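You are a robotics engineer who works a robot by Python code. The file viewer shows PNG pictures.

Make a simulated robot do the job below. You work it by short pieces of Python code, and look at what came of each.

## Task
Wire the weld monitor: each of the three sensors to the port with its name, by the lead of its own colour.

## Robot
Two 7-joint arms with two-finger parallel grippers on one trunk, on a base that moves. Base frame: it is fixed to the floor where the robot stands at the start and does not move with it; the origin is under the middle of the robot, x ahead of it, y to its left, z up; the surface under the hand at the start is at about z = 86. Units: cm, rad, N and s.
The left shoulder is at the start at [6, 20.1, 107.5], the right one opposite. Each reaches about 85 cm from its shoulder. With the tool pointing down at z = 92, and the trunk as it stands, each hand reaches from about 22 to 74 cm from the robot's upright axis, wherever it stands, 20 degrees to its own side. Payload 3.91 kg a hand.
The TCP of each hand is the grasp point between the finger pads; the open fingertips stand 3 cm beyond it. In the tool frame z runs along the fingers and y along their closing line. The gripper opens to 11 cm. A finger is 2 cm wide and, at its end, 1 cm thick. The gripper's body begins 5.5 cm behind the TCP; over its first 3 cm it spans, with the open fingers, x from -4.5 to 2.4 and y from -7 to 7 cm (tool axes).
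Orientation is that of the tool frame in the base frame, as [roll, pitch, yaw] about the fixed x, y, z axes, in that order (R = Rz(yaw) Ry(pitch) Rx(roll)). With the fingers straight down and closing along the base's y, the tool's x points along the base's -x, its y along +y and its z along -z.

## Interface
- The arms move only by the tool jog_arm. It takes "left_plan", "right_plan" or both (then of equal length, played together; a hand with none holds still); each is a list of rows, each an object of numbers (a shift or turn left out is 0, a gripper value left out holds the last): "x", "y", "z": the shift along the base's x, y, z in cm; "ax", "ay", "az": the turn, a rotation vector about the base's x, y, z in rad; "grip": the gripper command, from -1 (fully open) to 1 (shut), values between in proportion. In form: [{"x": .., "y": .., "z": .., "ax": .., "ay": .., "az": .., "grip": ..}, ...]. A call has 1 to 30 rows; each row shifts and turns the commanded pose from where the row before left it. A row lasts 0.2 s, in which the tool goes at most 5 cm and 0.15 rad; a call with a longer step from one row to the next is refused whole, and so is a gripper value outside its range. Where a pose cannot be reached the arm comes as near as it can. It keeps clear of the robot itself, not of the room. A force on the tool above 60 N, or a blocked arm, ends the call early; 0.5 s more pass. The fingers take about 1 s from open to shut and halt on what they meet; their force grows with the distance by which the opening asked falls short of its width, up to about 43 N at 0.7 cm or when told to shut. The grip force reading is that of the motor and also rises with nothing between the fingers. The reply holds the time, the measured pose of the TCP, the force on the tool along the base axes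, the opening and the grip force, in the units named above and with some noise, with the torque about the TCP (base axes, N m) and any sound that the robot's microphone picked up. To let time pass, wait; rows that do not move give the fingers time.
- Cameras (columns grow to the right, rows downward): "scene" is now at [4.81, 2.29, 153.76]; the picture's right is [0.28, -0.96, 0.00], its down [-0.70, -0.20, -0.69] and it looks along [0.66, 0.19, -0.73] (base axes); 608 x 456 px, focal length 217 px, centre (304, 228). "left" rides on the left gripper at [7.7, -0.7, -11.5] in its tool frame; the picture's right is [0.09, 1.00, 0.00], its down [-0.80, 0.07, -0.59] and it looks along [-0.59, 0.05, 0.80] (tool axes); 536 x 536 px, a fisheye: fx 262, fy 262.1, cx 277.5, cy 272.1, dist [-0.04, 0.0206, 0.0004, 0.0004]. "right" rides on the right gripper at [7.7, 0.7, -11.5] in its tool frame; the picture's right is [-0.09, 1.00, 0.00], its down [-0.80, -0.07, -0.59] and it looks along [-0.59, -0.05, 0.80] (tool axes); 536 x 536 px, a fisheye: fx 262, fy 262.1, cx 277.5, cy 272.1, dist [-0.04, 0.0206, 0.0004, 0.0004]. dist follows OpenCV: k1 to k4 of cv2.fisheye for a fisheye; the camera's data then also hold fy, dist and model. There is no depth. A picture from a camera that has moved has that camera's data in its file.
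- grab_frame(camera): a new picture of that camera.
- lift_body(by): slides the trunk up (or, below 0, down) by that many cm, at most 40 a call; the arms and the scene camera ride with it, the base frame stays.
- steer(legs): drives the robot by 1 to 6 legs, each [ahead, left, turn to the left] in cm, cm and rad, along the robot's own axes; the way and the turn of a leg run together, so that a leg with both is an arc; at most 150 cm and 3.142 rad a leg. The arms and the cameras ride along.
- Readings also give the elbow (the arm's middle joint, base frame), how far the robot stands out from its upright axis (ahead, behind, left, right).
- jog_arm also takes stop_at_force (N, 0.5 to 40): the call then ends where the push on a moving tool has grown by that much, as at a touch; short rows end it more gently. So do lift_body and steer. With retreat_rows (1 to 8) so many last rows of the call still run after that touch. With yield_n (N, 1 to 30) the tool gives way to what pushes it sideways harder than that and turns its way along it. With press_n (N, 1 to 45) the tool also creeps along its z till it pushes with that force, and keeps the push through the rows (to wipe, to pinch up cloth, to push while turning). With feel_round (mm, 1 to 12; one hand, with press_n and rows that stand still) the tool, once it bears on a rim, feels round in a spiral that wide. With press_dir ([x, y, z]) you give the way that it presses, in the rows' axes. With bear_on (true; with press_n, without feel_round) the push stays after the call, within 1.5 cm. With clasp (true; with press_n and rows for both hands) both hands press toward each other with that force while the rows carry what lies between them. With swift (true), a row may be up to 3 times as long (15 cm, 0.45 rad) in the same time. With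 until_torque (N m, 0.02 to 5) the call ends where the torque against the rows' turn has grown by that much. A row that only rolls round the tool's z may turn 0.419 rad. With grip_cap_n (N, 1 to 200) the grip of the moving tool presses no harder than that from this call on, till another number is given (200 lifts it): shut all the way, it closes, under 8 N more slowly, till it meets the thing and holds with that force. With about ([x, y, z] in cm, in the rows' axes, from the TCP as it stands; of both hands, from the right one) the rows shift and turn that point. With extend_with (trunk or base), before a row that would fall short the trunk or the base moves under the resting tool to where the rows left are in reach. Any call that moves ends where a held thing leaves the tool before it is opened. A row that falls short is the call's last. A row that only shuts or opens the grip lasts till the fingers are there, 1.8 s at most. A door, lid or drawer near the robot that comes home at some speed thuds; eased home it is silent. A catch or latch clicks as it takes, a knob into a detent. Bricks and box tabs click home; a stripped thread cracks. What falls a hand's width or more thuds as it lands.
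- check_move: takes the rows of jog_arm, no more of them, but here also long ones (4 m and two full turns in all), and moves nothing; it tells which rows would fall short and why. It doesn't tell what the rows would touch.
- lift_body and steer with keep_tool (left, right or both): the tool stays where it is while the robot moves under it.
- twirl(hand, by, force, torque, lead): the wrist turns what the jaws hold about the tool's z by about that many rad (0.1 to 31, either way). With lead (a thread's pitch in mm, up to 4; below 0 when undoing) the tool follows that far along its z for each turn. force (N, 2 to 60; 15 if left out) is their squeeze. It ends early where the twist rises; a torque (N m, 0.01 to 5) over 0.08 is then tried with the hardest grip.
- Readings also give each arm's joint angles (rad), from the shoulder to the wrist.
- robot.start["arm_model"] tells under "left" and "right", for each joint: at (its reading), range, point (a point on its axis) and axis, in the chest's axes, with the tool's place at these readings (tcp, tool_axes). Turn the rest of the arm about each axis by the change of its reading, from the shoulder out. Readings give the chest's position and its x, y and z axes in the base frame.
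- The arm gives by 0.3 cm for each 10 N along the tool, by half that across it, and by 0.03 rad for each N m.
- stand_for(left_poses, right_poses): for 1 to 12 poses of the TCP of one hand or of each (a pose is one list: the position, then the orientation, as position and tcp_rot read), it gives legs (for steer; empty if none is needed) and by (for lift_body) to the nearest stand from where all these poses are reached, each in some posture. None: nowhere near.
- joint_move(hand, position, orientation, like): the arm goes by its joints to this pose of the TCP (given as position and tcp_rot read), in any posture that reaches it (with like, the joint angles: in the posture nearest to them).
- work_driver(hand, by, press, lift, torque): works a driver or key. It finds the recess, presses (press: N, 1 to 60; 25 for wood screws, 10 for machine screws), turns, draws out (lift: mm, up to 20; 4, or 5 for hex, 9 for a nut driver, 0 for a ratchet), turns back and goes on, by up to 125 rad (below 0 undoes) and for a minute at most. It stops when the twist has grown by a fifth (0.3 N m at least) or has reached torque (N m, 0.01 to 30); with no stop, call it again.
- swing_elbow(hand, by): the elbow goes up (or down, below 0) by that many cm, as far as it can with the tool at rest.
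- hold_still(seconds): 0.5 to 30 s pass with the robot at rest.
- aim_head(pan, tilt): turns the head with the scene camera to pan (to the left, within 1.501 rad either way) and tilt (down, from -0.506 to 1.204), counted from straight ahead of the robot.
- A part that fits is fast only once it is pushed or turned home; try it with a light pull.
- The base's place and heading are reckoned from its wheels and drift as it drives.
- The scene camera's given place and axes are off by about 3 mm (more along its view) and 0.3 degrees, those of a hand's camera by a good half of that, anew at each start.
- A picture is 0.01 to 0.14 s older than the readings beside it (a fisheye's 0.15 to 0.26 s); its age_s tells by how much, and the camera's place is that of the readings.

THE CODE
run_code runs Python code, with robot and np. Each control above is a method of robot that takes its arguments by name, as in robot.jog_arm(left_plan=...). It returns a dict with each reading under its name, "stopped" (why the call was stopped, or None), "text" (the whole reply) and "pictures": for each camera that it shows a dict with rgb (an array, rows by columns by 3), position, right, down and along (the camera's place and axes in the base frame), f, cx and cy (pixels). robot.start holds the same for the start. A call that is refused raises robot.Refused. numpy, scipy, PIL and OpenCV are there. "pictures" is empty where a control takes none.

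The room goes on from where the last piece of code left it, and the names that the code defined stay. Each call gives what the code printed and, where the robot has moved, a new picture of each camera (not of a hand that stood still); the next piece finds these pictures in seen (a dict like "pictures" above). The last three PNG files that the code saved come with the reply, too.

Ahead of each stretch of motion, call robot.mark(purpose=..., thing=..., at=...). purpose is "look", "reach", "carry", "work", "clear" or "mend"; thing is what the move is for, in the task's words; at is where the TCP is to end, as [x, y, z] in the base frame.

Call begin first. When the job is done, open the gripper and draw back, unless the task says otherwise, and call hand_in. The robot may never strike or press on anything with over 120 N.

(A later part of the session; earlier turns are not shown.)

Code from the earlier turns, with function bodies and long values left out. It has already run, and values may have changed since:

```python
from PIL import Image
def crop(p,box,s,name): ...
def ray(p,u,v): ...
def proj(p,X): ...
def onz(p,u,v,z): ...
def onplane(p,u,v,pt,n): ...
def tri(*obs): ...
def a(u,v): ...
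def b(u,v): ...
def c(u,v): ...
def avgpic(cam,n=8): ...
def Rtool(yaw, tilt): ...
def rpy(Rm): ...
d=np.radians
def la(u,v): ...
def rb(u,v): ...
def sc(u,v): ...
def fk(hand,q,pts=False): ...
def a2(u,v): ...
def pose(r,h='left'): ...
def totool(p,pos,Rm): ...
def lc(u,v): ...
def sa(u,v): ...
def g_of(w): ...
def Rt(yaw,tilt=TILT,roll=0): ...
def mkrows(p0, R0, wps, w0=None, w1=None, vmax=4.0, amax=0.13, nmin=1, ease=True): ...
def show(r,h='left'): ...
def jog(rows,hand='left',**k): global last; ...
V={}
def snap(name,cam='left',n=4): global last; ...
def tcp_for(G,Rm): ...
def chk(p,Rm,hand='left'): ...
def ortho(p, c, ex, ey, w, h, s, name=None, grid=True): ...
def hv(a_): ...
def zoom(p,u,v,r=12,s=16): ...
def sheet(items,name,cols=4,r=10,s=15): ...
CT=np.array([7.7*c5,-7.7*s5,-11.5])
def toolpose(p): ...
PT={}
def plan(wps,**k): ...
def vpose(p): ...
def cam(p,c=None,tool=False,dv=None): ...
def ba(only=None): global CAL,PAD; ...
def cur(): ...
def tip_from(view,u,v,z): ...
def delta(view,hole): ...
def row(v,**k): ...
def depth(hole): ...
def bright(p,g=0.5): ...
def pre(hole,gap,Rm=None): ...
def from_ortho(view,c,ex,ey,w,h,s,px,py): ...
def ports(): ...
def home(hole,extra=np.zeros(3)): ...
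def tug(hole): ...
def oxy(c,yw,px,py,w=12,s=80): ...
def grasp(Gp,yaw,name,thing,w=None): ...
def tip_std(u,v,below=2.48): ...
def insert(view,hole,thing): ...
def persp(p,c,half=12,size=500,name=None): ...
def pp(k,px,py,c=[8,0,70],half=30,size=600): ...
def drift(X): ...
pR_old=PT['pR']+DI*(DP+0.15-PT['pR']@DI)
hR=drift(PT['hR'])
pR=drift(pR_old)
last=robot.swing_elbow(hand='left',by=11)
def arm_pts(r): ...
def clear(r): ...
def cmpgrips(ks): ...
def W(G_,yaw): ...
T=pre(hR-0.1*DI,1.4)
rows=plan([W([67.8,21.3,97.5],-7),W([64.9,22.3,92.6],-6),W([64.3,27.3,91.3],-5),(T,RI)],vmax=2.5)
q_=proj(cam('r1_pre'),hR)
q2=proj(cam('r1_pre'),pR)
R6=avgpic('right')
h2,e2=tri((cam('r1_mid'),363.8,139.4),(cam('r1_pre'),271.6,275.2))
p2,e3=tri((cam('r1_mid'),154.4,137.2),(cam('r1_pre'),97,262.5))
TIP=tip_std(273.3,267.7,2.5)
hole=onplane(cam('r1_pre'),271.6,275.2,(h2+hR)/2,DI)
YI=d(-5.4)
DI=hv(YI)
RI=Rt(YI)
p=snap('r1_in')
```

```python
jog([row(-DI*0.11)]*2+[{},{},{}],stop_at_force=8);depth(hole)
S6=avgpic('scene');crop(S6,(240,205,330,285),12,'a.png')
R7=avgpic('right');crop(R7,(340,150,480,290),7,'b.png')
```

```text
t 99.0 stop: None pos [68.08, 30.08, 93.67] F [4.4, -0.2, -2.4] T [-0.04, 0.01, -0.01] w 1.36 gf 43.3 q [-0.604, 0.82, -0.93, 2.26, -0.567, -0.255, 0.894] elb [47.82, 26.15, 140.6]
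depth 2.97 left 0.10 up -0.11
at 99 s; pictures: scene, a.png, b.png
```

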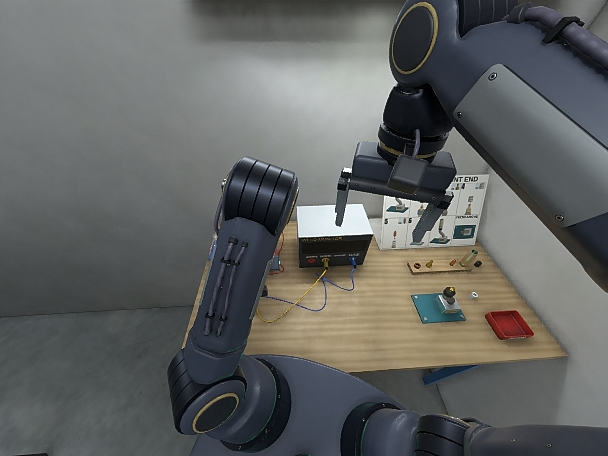

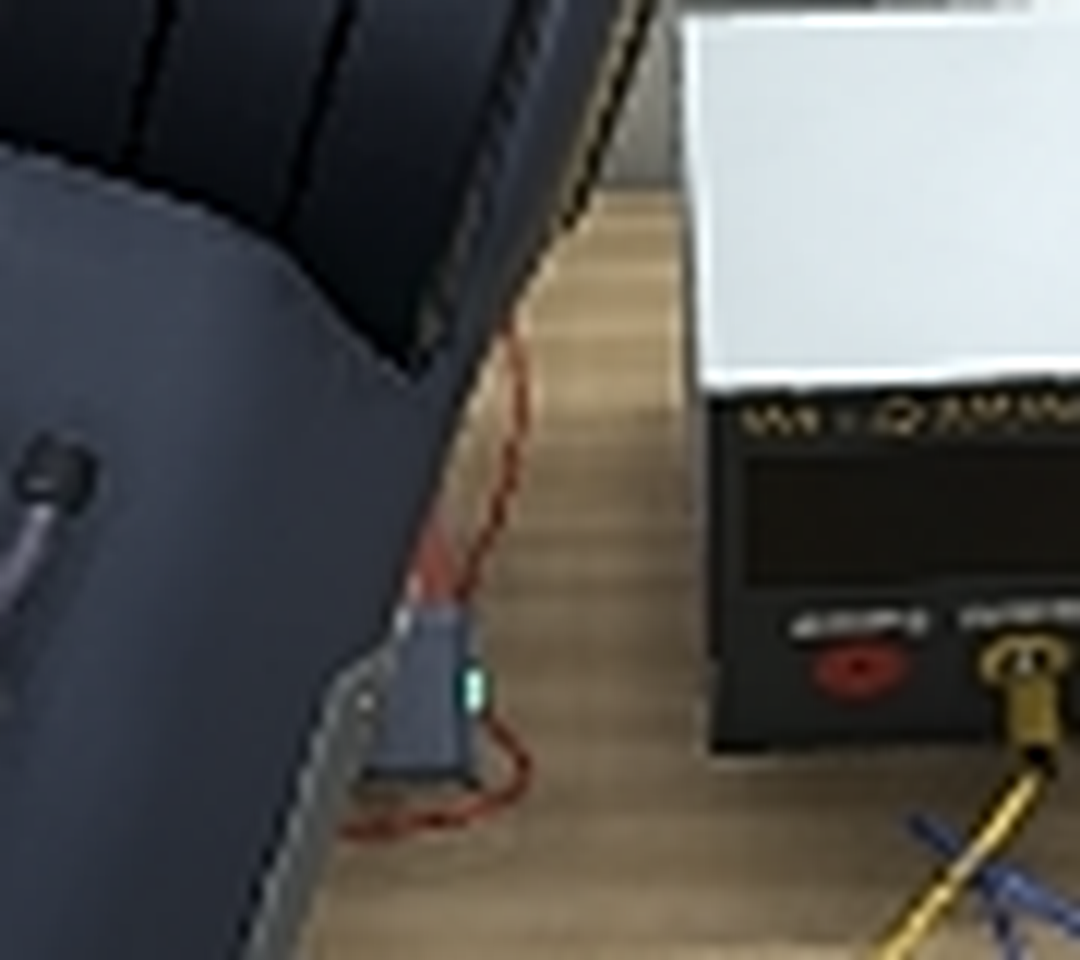

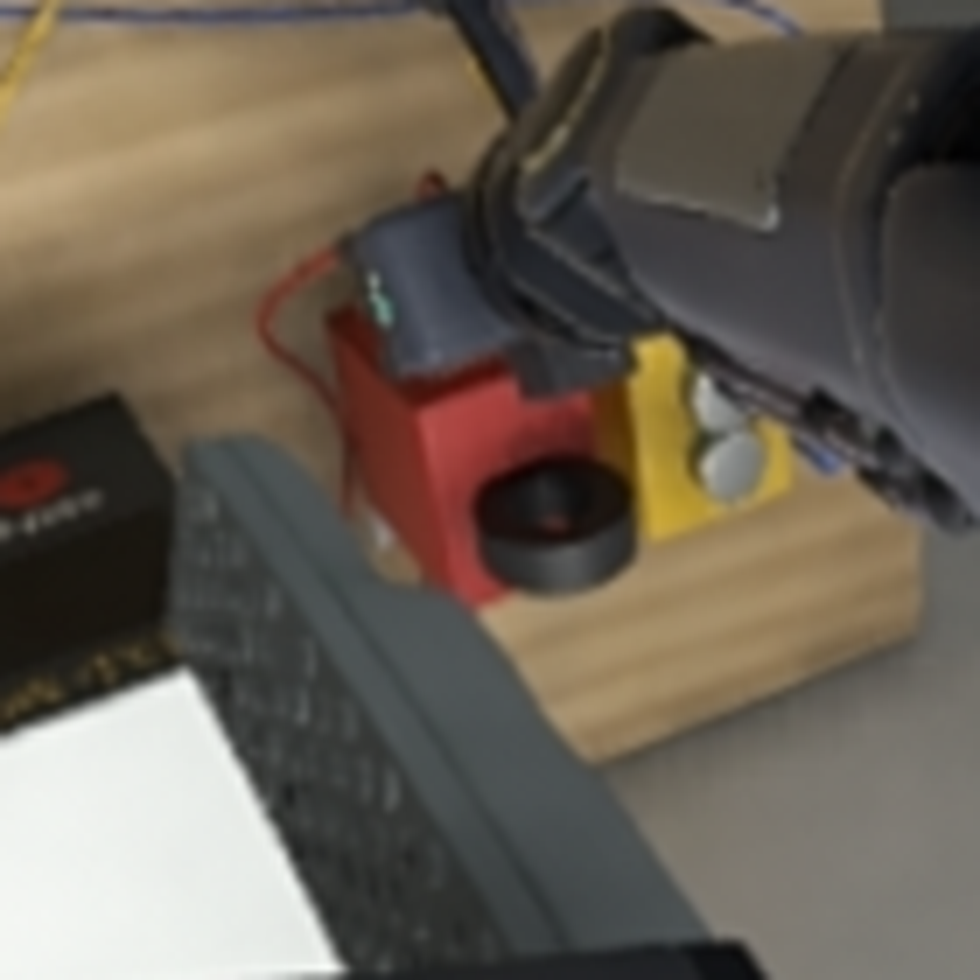

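```python
t0,R0=cur()
robot.mark(purpose='clear',thing='red lead plug in the AMPS sensor',at=[float(v) for v in t0-R0[:,2]*4])
jog([dict(row(DI*0.12),grip=g_of(3.2))])
rows=plan([(t0-R0[:,2]*4.5,RI),(np.array([68.5,28.5,104.5]),RI),(np.array([76,26,107.5]),RI),(np.array([85,25.5,106.5]),RI)],vmax=3.8)
print(robot.check_move(left_plan=rows)['text'])
robot.mark(purpose='reach',thing='red lead, last plug',at=[90,26,89.3])
jog(rows);clear(last)
p=snap('r2_hi');crop(p,(0,0,536,536),2,'a.png')
ortho(bright(cam('r2_hi'),0.8),[89,27,86.8],[0,-1,0],[-1,0,0],24,22,45,'b.png')
```

```text
t 100.2 stop: None pos [67.93, 30.01, 93.5] F [0.3, 0.3, 0.1] T [0.0, 0.02, -0.01] w 3.17 gf 0.0 q [-0.602, 0.822, -0.929, 2.26, -0.567, -0.257, 0.894] elb [48.02, 25.47, 140.62]
every row is in reach
t 102.6 stop: None pos [85.13, 25.61, 106.54] F [0.0, 0.0, 0.1] T [-0.01, -0.02, 0.01] w 3.17 gf 0.1 q [-0.281, 0.621, -0.517, 1.545, -0.291, 0.522, 0.408] elb [50.82, 34.79, 141.64]
tube 29.5; ring 23.6; mon 22.0; [ 50.766  34.951 141.877] [ 75.417  26.502 124.725]
at 103 s; pictures: scene, left, a.png, b.png
```

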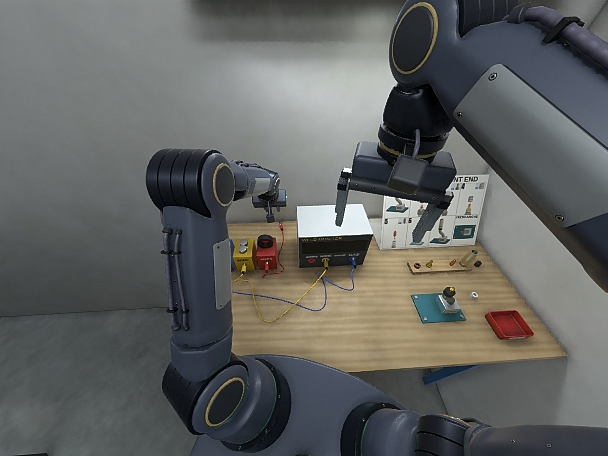

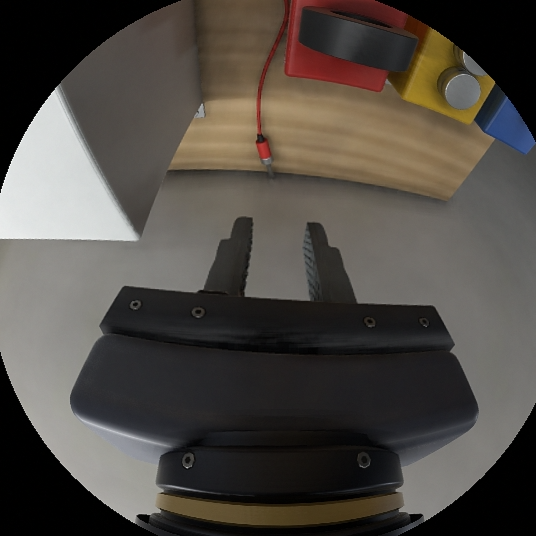

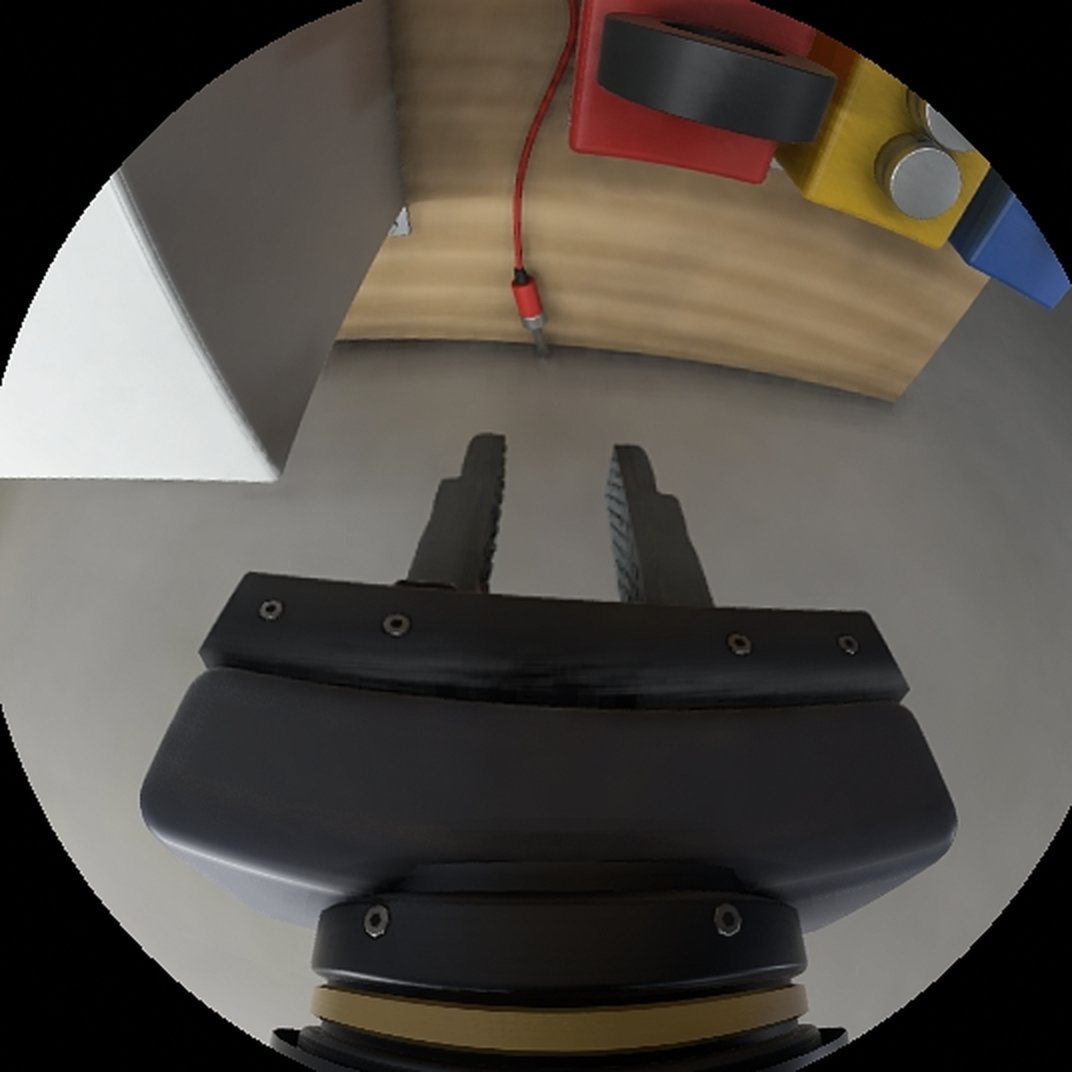

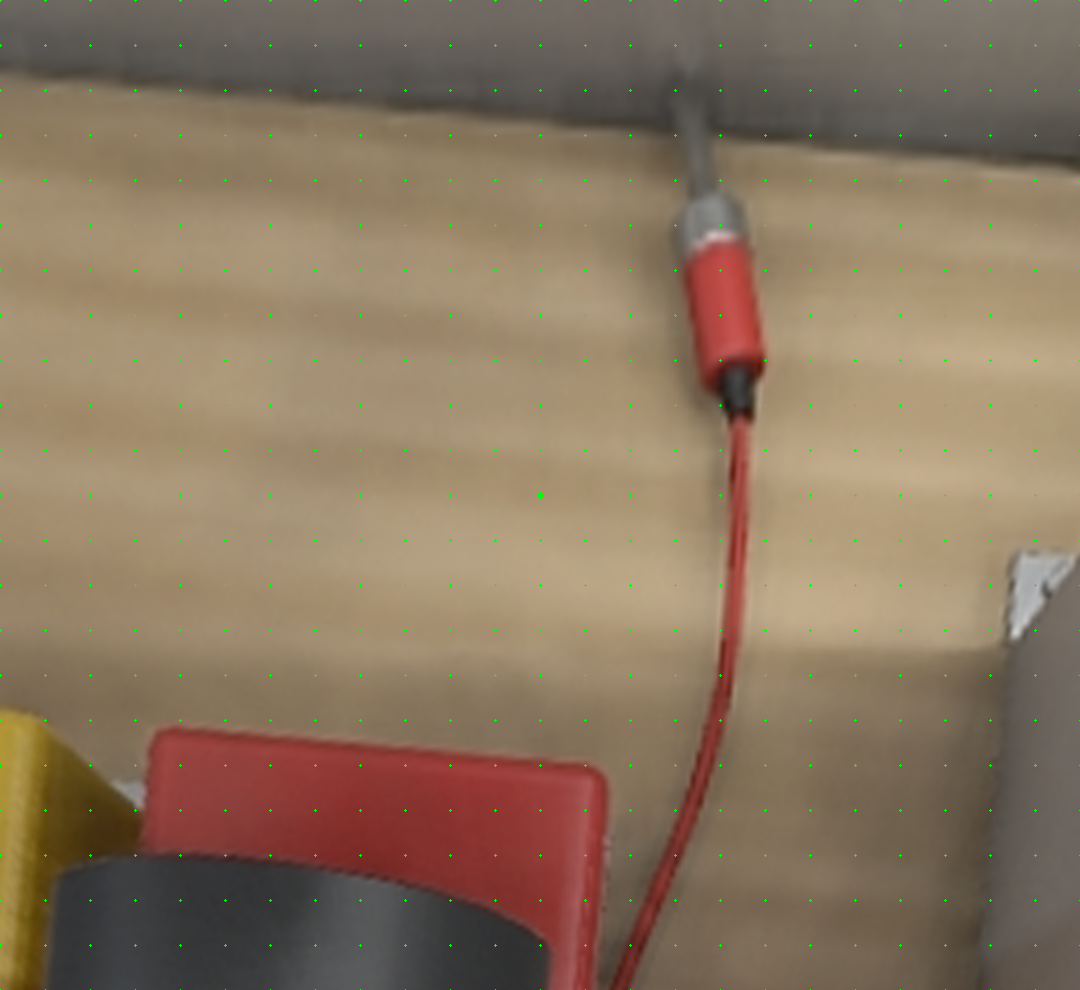

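```python
c_=cam('r2_hi')
print('monitor rear top',onz(c_,141,240,104.93),onz(c_,59,86,104.93),'sensor top',onz(c_,285,74,95.4),onz(c_,291,5,95.4),'table rear',onz(c_,230,171,86.1),onz(c_,330,177,86.1))
Gp=np.array([92.92,22.93,86.87]);yw=d(4);Rm=Rt(yw);G=Gp+0.9*hv(yw+np.pi/2);T=tcp_for(G,Rm)
for n,q_ in dict(rearR=[2.45,-5.3,-10.3],rearRlow=[2.45,-5.3,-5.6],cam=CT).items(): print(n,T+Rm@np.array(q_))
rows=plan([(T-0.8*hv(yw)+[0,0.2,13],Rt(d(1))),(T-0.5*hv(yw)+[0,0,4.5],Rm)],vmax=2.5,w0=3.2,w1=4.2)
print(robot.check_move(left_plan=rows)['text'])
robot.mark(purpose='reach',thing='red lead, last plug',at=[float(v) for v in T])
jog(rows);clear(last)
p=snap('r2_lo')
ortho(cam('r2_lo'),[G[0],G[1],86.8],hv(yw-np.pi/2),-hv(yw),12,12,80,'b.png');crop(p,(0,0,536,536),2,'a.png')
S7=avgpic('scene');crop(S7,(220,170,330,280),9,'c.png')
```

```text
monitor rear top [ 85.916  16.454 104.93 ] [ 74.614  17.513 104.93 ] sensor top [79.591 25.752 95.4  ] [74.517 26.116 95.4  ] table rear [97.442 17.945 86.1  ] [98.276 31.906 86.1  ]
rearR [85.204 17.98  97.204]
rearRlow [87.405 18.134 93.054]
cam [79.72  22.236 95.812]
every row is in reach
t 104.6 stop: None pos [91.21, 23.43, 93.73] F [-0.4, 1.1, 0.4] T [0.0, 0.03, -0.02] w 4.16 gf 0.0 q [-0.164, 1.028, -0.538, 1.276, -0.206, 0.417, 0.579] elb [58.36, 28.53, 132.48]
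tube 25.4; ring 13.6; mon 13.7; [ 58.372  28.321 132.183] [ 81.505  22.986 111.944]
at 105 s; pictures: scene, left, b.png, a.png, c.png
```

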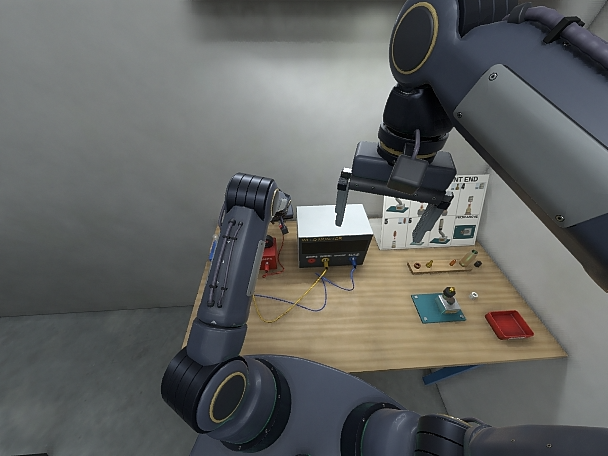

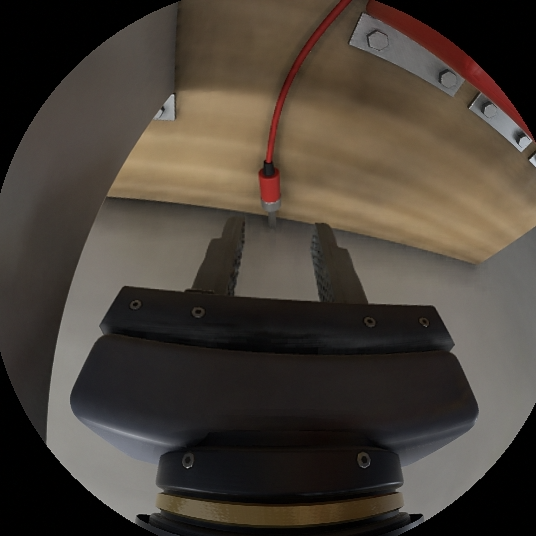

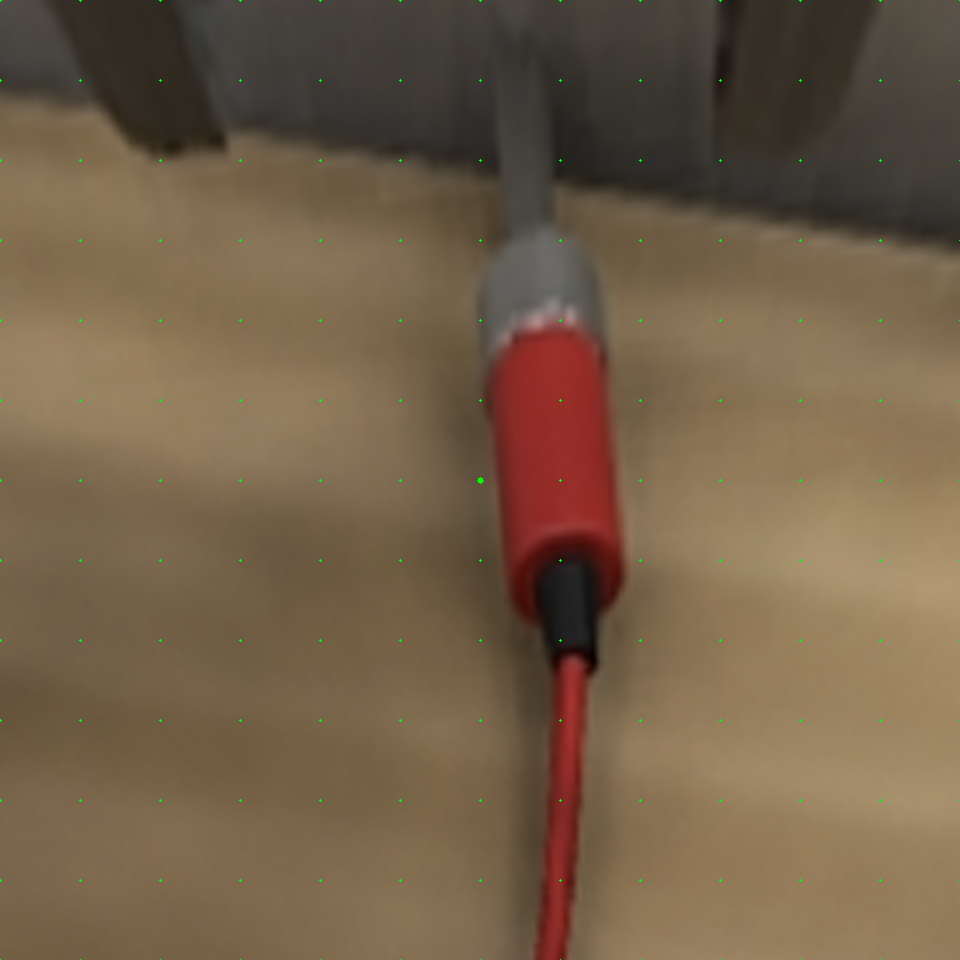

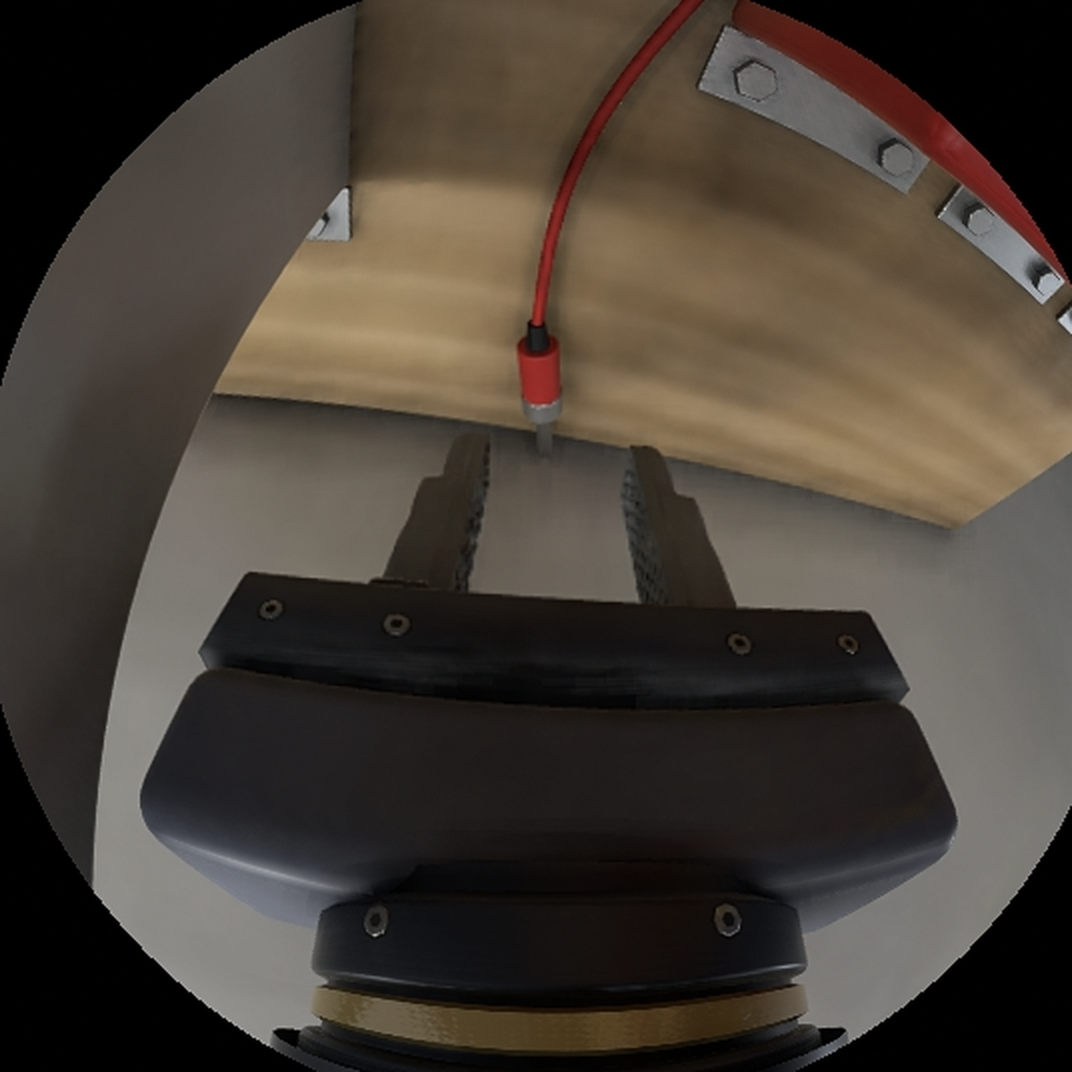

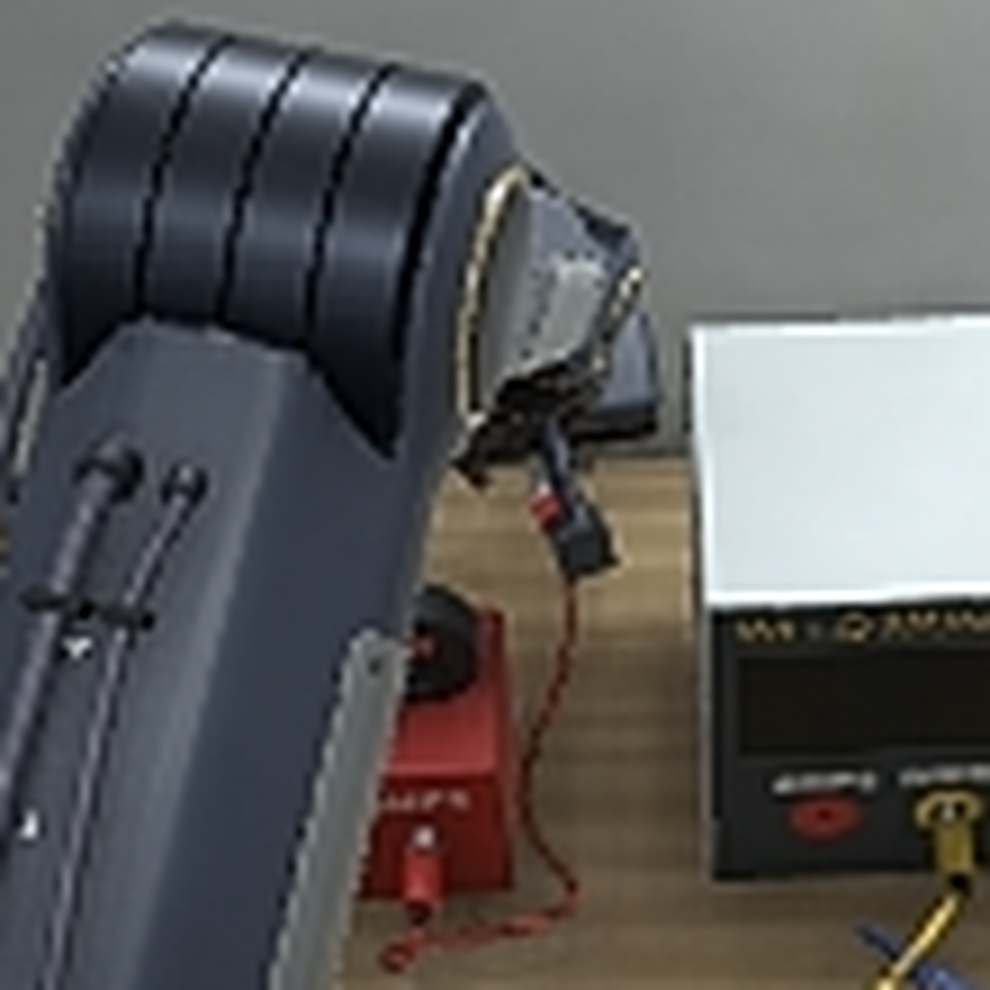

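```python
Gr2=oxy(G,yw,495,468)
r=grasp(Gr2,d(4.8),'r2','red lead, last plug');clear(last)
assert r['stopped'] is None
jog([{'grip':1.0},{}])
p=snap('r2_grip');print(cur()[0]);cmpgrips(('b2_grip','y2_grip','r2_grip'))
```

```text
t 107.5 stop: None pos [91.89, 23.55, 89.37] F [0.1, -0.3, -0.5] T [0.0, -0.04, -0.05] w 4.16 gf 0.1 q [-0.129, 1.136, -0.543, 1.223, -0.192, 0.358, 0.613] elb [59.55, 27.41, 129.2]
[91.919 23.583 89.327] [91.98  23.564 89.26 ]
tube 24.3; ring 10.9; mon 11.3; [ 59.893  27.19  128.873] [ 82.08   22.706 107.405]
t 108.8 stop: None pos [91.88, 23.59, 89.37] F [-0.8, 0.2, 0.3] T [0.02, 0.03, 0.03] w 1.36 gf 43.6 q [-0.127, 1.134, -0.541, 1.222, -0.19, 0.363, 0.611] elb [59.55, 27.41, 129.2]
[91.894 23.633 89.338]
at 109 s; pictures: scene, left, a.png
```

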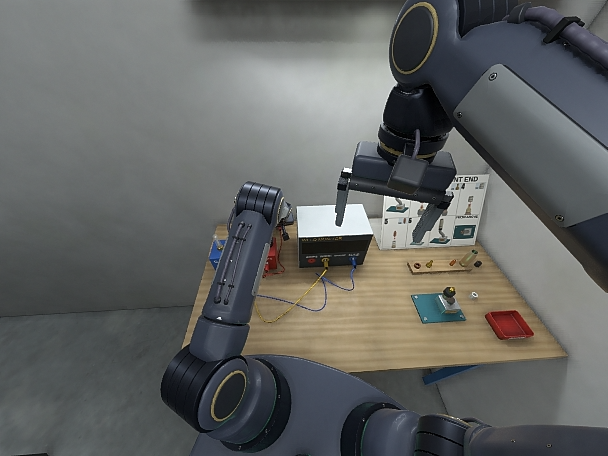

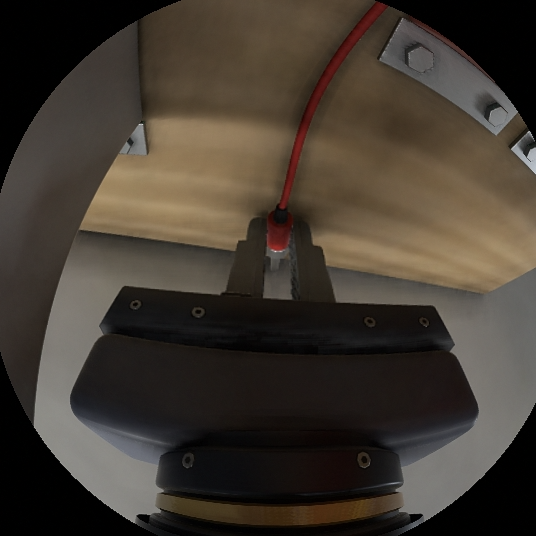

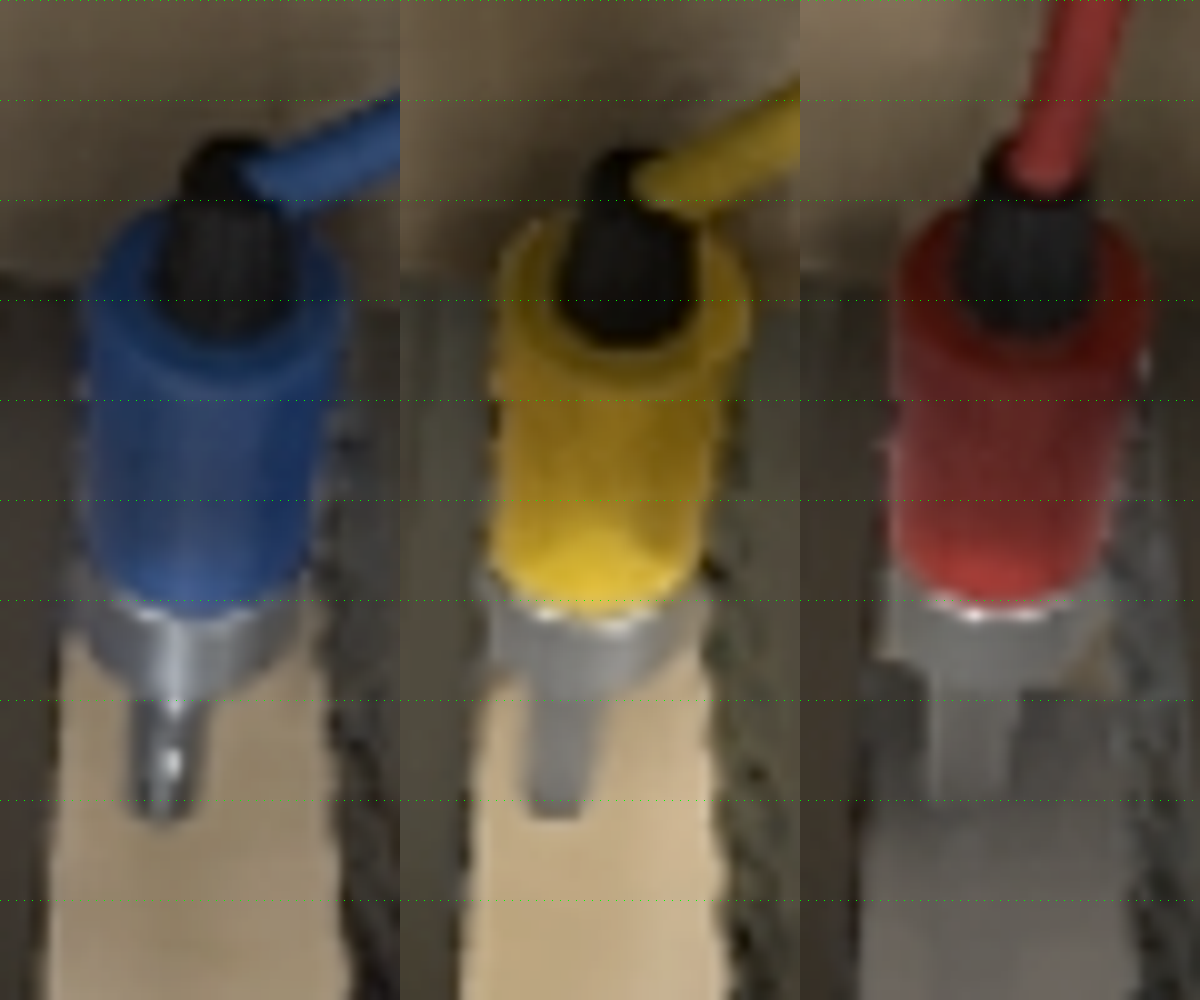

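```python
TIP=tip_std(273.9,267.7,2.5)
pR=np.array([69.81,12.87,91.0]);T=pre(pR,1.4)
rows=plan([W([92.2,23.6,91],3),W([88.5,23.3,97.5],-3),W([80,23,100],-5),W([72.5,23.1,99.7],-5.4),W([66.3,21.3,98.5],-5.4),W([63,16.3,94.8],-5.4),(T,RI)],vmax=3.0)
print(len(rows),robot.check_move(left_plan=rows)['text'])
robot.mark(purpose='carry',thing='red lead plug to the AMPS port',at=[float(v) for v in T])
jog(rows);clear(last)
p=snap('r2_pre');crop(bright(p,0.7),(230,220,330,305),10,'a.png')
q_=proj(cam('r2_pre'),pR);print(q_)
sheet([(bright(p),273.9,267.7),('r2_pre',*q_)],'b.png')
R8=avgpic('right');crop(R8,(290,140,470,290),6,'c.png')
```

```text
17 every row is in reach
t 112.7 stop: None pos [62.37, 13.39, 93.49] F [0.4, -0.1, -0.3] T [0.0, 0.0, 0.0] w 1.35 gf 43.3 q [-1.033, 1.033, -0.796, 2.101, -0.148, 0.033, 1.011] elb [37.74, 16.91, 139.05]
tube 41.3; ring 29.6; mon 19.3; [ 37.884  16.879 139.015] [ 52.757  14.407 111.704]
[274.001 276.285]
at 113 s; pictures: scene, left, a.png, b.png, c.png
```

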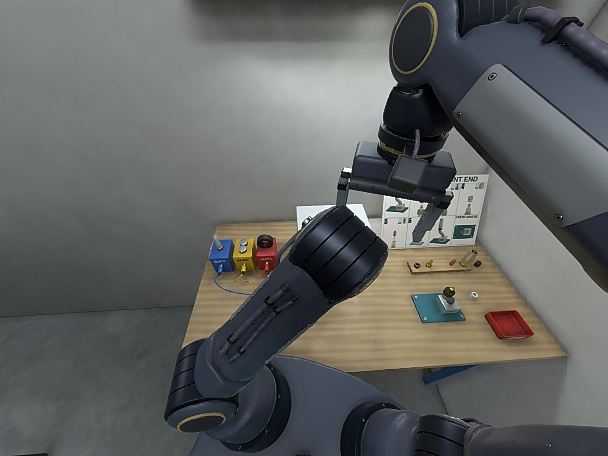

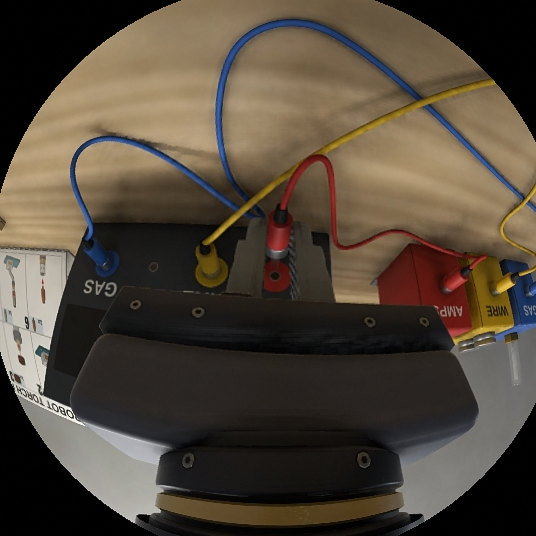

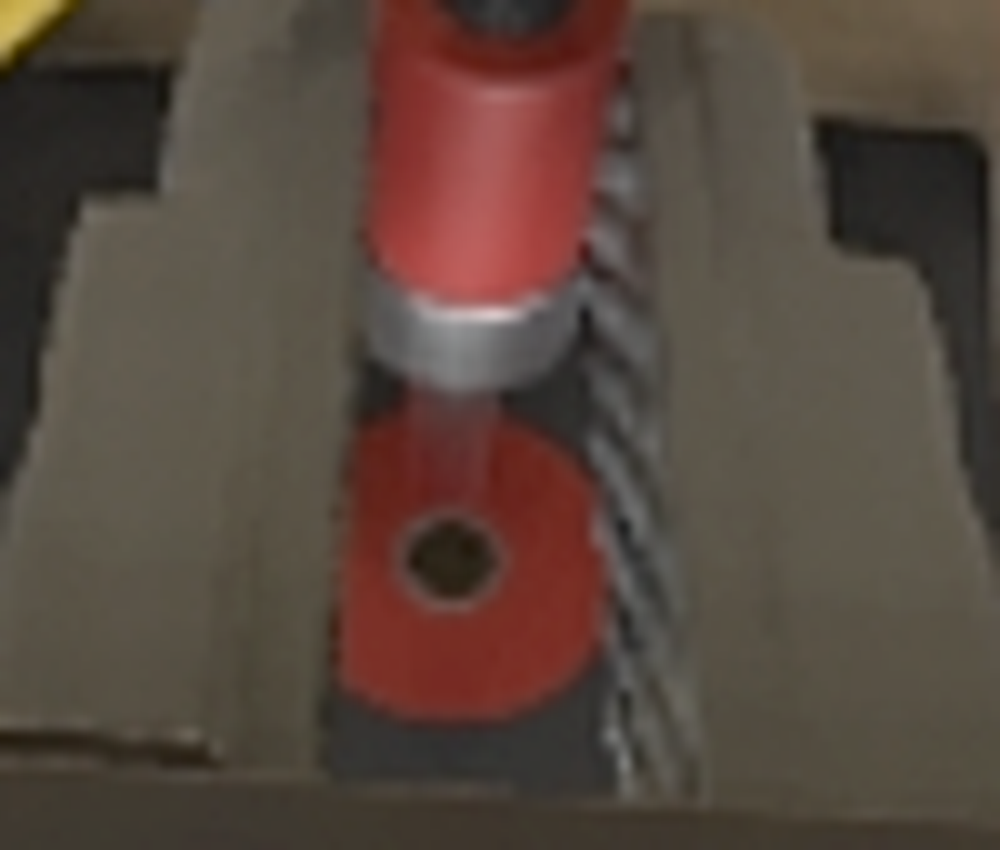

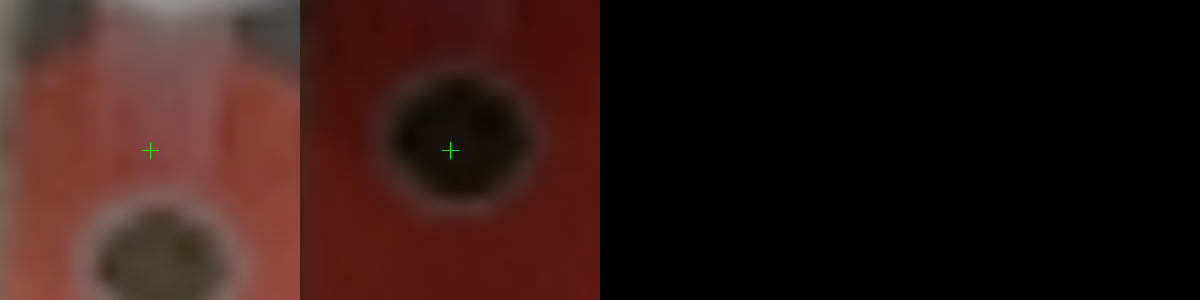

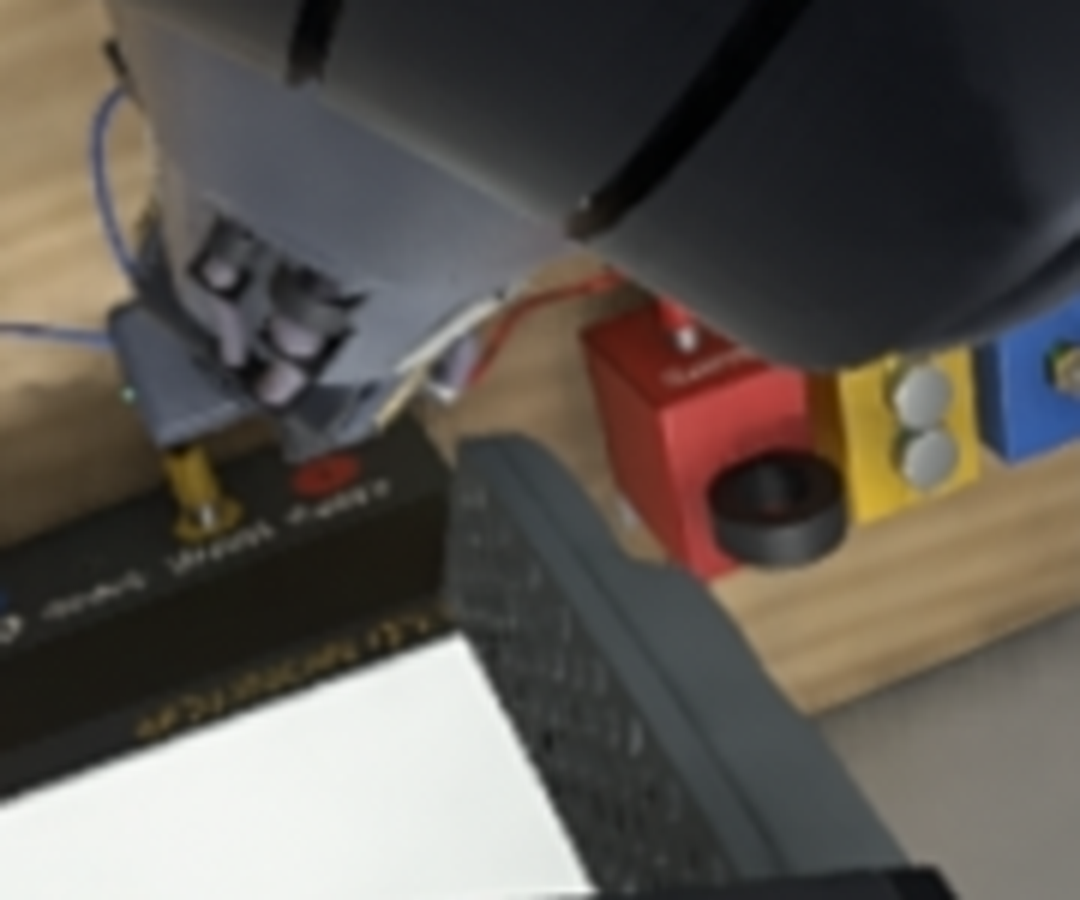

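```python
print('right F',last['right_contact_force'],last['right_position'])
TIP=tip_std(274.3,267.7,2.5)
hole=onplane(cam('r2_pre'),274.7,275.5,pR,DI);print(hole)
txt=robot.check_move(left_plan=[row(DI*1.0)]*5)['text'];print(txt)
def tug(hole):
    F=-np.array(last['left_contact_force'])@DI
    b_=(max(0,F)+5)*0.044
    jog([row(-DI*b_/4)]*4+[{},{},{}],stop_at_force=max(0,F)+8);depth(hole)
if txt.startswith('every row'):
    ok=insert('r2_pre',hole,'red lead plug into the AMPS port')
    print('right F',last['right_contact_force'],last['right_position'])
    p=snap('r2_in');crop(bright(p,0.7),(180,140,380,310),5,'a.png')
```

```text
right F [-0.4, -0.3, 0.6] [44.61, 8.13, 137.56]
[69.815 12.924 90.924]
every row is in reach
ahead 1.38 left 0.12 up 0.02 rot err [ 0.003 -0.006 -0.   ]
t 115.1 stop: None pos [64.41, 13.36, 93.67] F [0.4, -1.4, -0.1] T [-0.02, -0.04, -0.05] w 1.35 gf 43.0 q [-0.967, 1.026, -0.785, 2.053, -0.169, 0.047, 0.979] elb [39.65, 17.36, 139.02]
depth 0.66 left 0.07 up 0.12
depth 0.66 left 0.07 up 0.12
t 118.7 stop: None pos [66.67, 13.22, 93.57] F [-22.6, 1.2, 5.1] T [-0.02, 0.14, 0.01] w 1.35 gf 42.8 q [-0.995, 1.124, -0.929, 1.976, 1.08, 0.185, -0.248] elb [38.59, 15.05, 136.78]
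   heard snap
depth 2.97 left 0.13 up 0.03
t 120.3 stop: None pos [66.51, 13.26, 93.47] F [0.8, -0.7, 0.8] T [-0.03, 0.0, -0.07] w 1.35 gf 43.1 q [-0.998, 1.112, -0.909, 1.993, 1.086, 0.145, -0.251] elb [38.68, 15.14, 136.7]
depth 2.87 left 0.14 up 0.02
right F [0.4, -0.1, 0.8] [44.63, 8.01, 137.43]
at 120 s; pictures: scene, left, a.png
```

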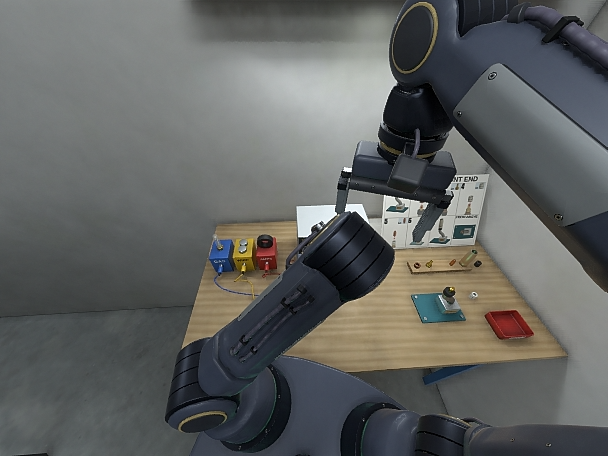

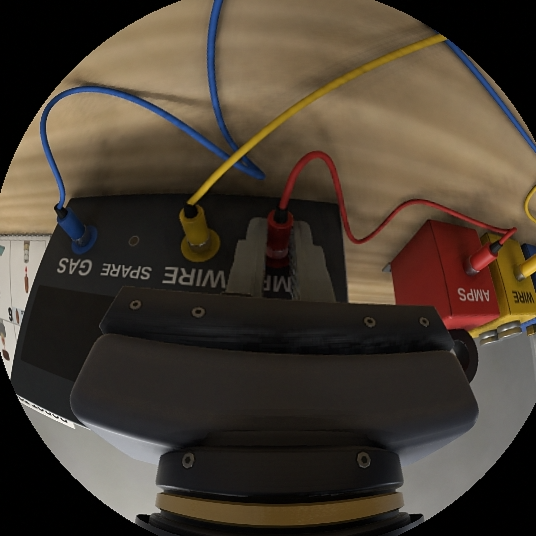

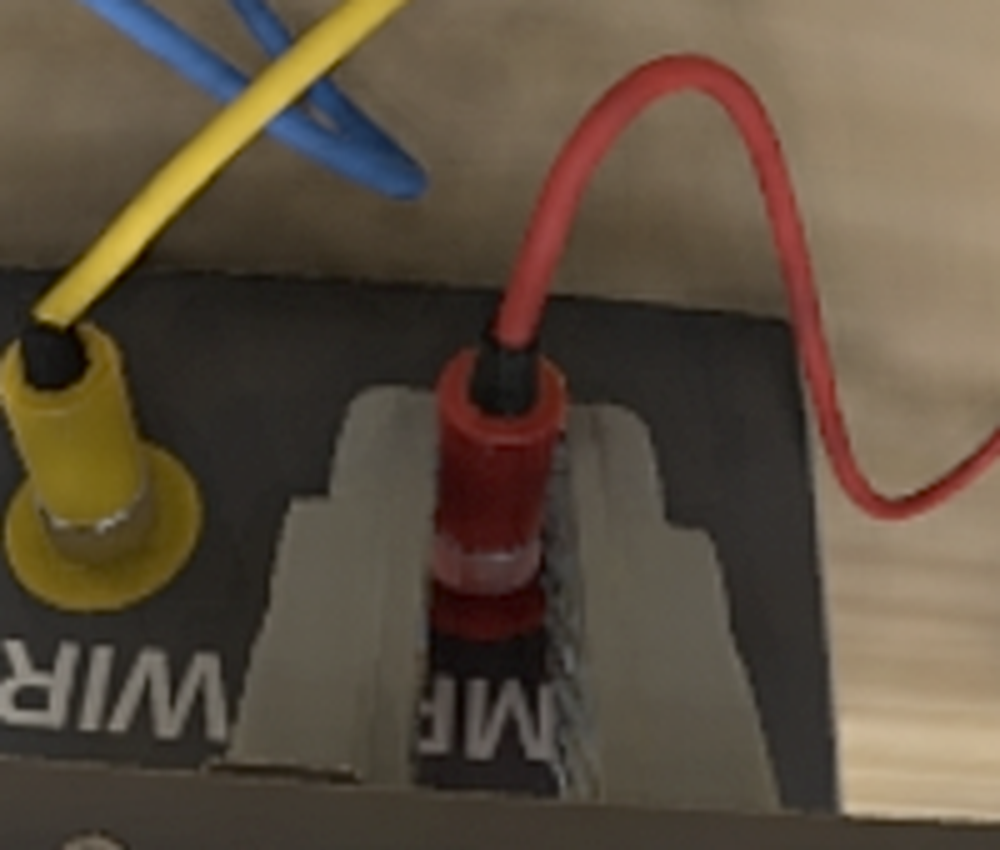

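```python
jog([row(-DI*0.11)]*2+[{},{},{}],stop_at_force=8);dd=depth(hole)
F=np.array(last['left_contact_force'])@DI;print('pull',F)
if F>3 and dd>2.75:
    t0,R0=cur();E=np.array([62,27,110.])
    robot.mark(purpose='clear',thing='red lead plug in the AMPS port',at=[float(v) for v in E])
    jog([dict(row(DI*0.12),grip=g_of(3.2))])
    t0,R0=cur()
    rows=plan([(t0-R0[:,2]*4.2,RI),(np.array([63.5,20,103.]),Rt(d(-6),d(24))),(E,Rt(d(-6),d(18)))],vmax=3.0)
    n=len(rows)
    for i,r_ in enumerate(rows): r_['grip']=g_of(3.2+7.8*np.clip((i-2)/(n-3),0,1))
    txt=robot.check_move(left_plan=rows)['text'];print(txt)
    if txt.startswith('every row'):
        jog(rows);print('right F',last['right_contact_force'],last['right_position'])
        p=snap('end');crop(p,(0,0,536,320),2.3,'a.png')
```

```text
t 121.6 stop: stopped in row 4 (left hand): the force on the tool changed by as much as was asked; the commanded pose now lies on the row's line, as far along as the tool got pos [66.49, 13.24, 93.46] F [1.6, 1.4, -1.5] T [-0.01, 0.03, 0.01] w 1.35 gf 42.9 q [-1.004, 1.117, -0.913, 1.993, 1.084, 0.145, -0.243] elb [38.46, 15.01, 136.84]
depth 2.81 left 0.16 up 0.04
pull 1.461147504719008
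at 122 s; pictures: scene
```

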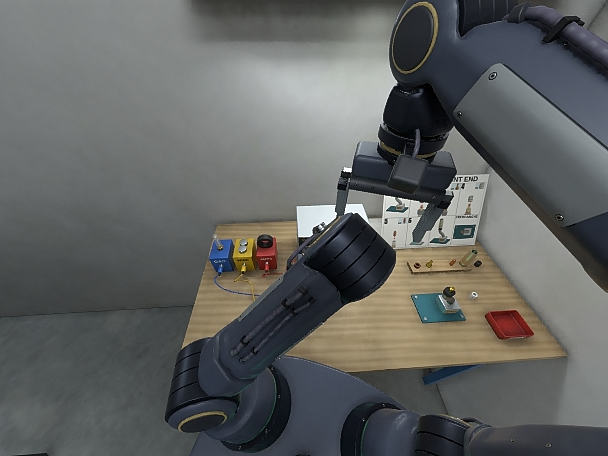

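```python
p=snap('r2_in2');ims=[]
for k in('b2_in2','r2_in','r2_in2'):
    im=np.array(Image.fromarray(bright(V[k],0.5)['rgb']).crop((258,220,298,295)).resize((400,750),Image.BICUBIC))
    for yy in range(0,750,50): im[yy,::8]=(0,255,0)
    ims.append(im)
Image.fromarray(np.hstack(ims)).save('a.png')
```

```text
at 122 s; pictures: a.png
```

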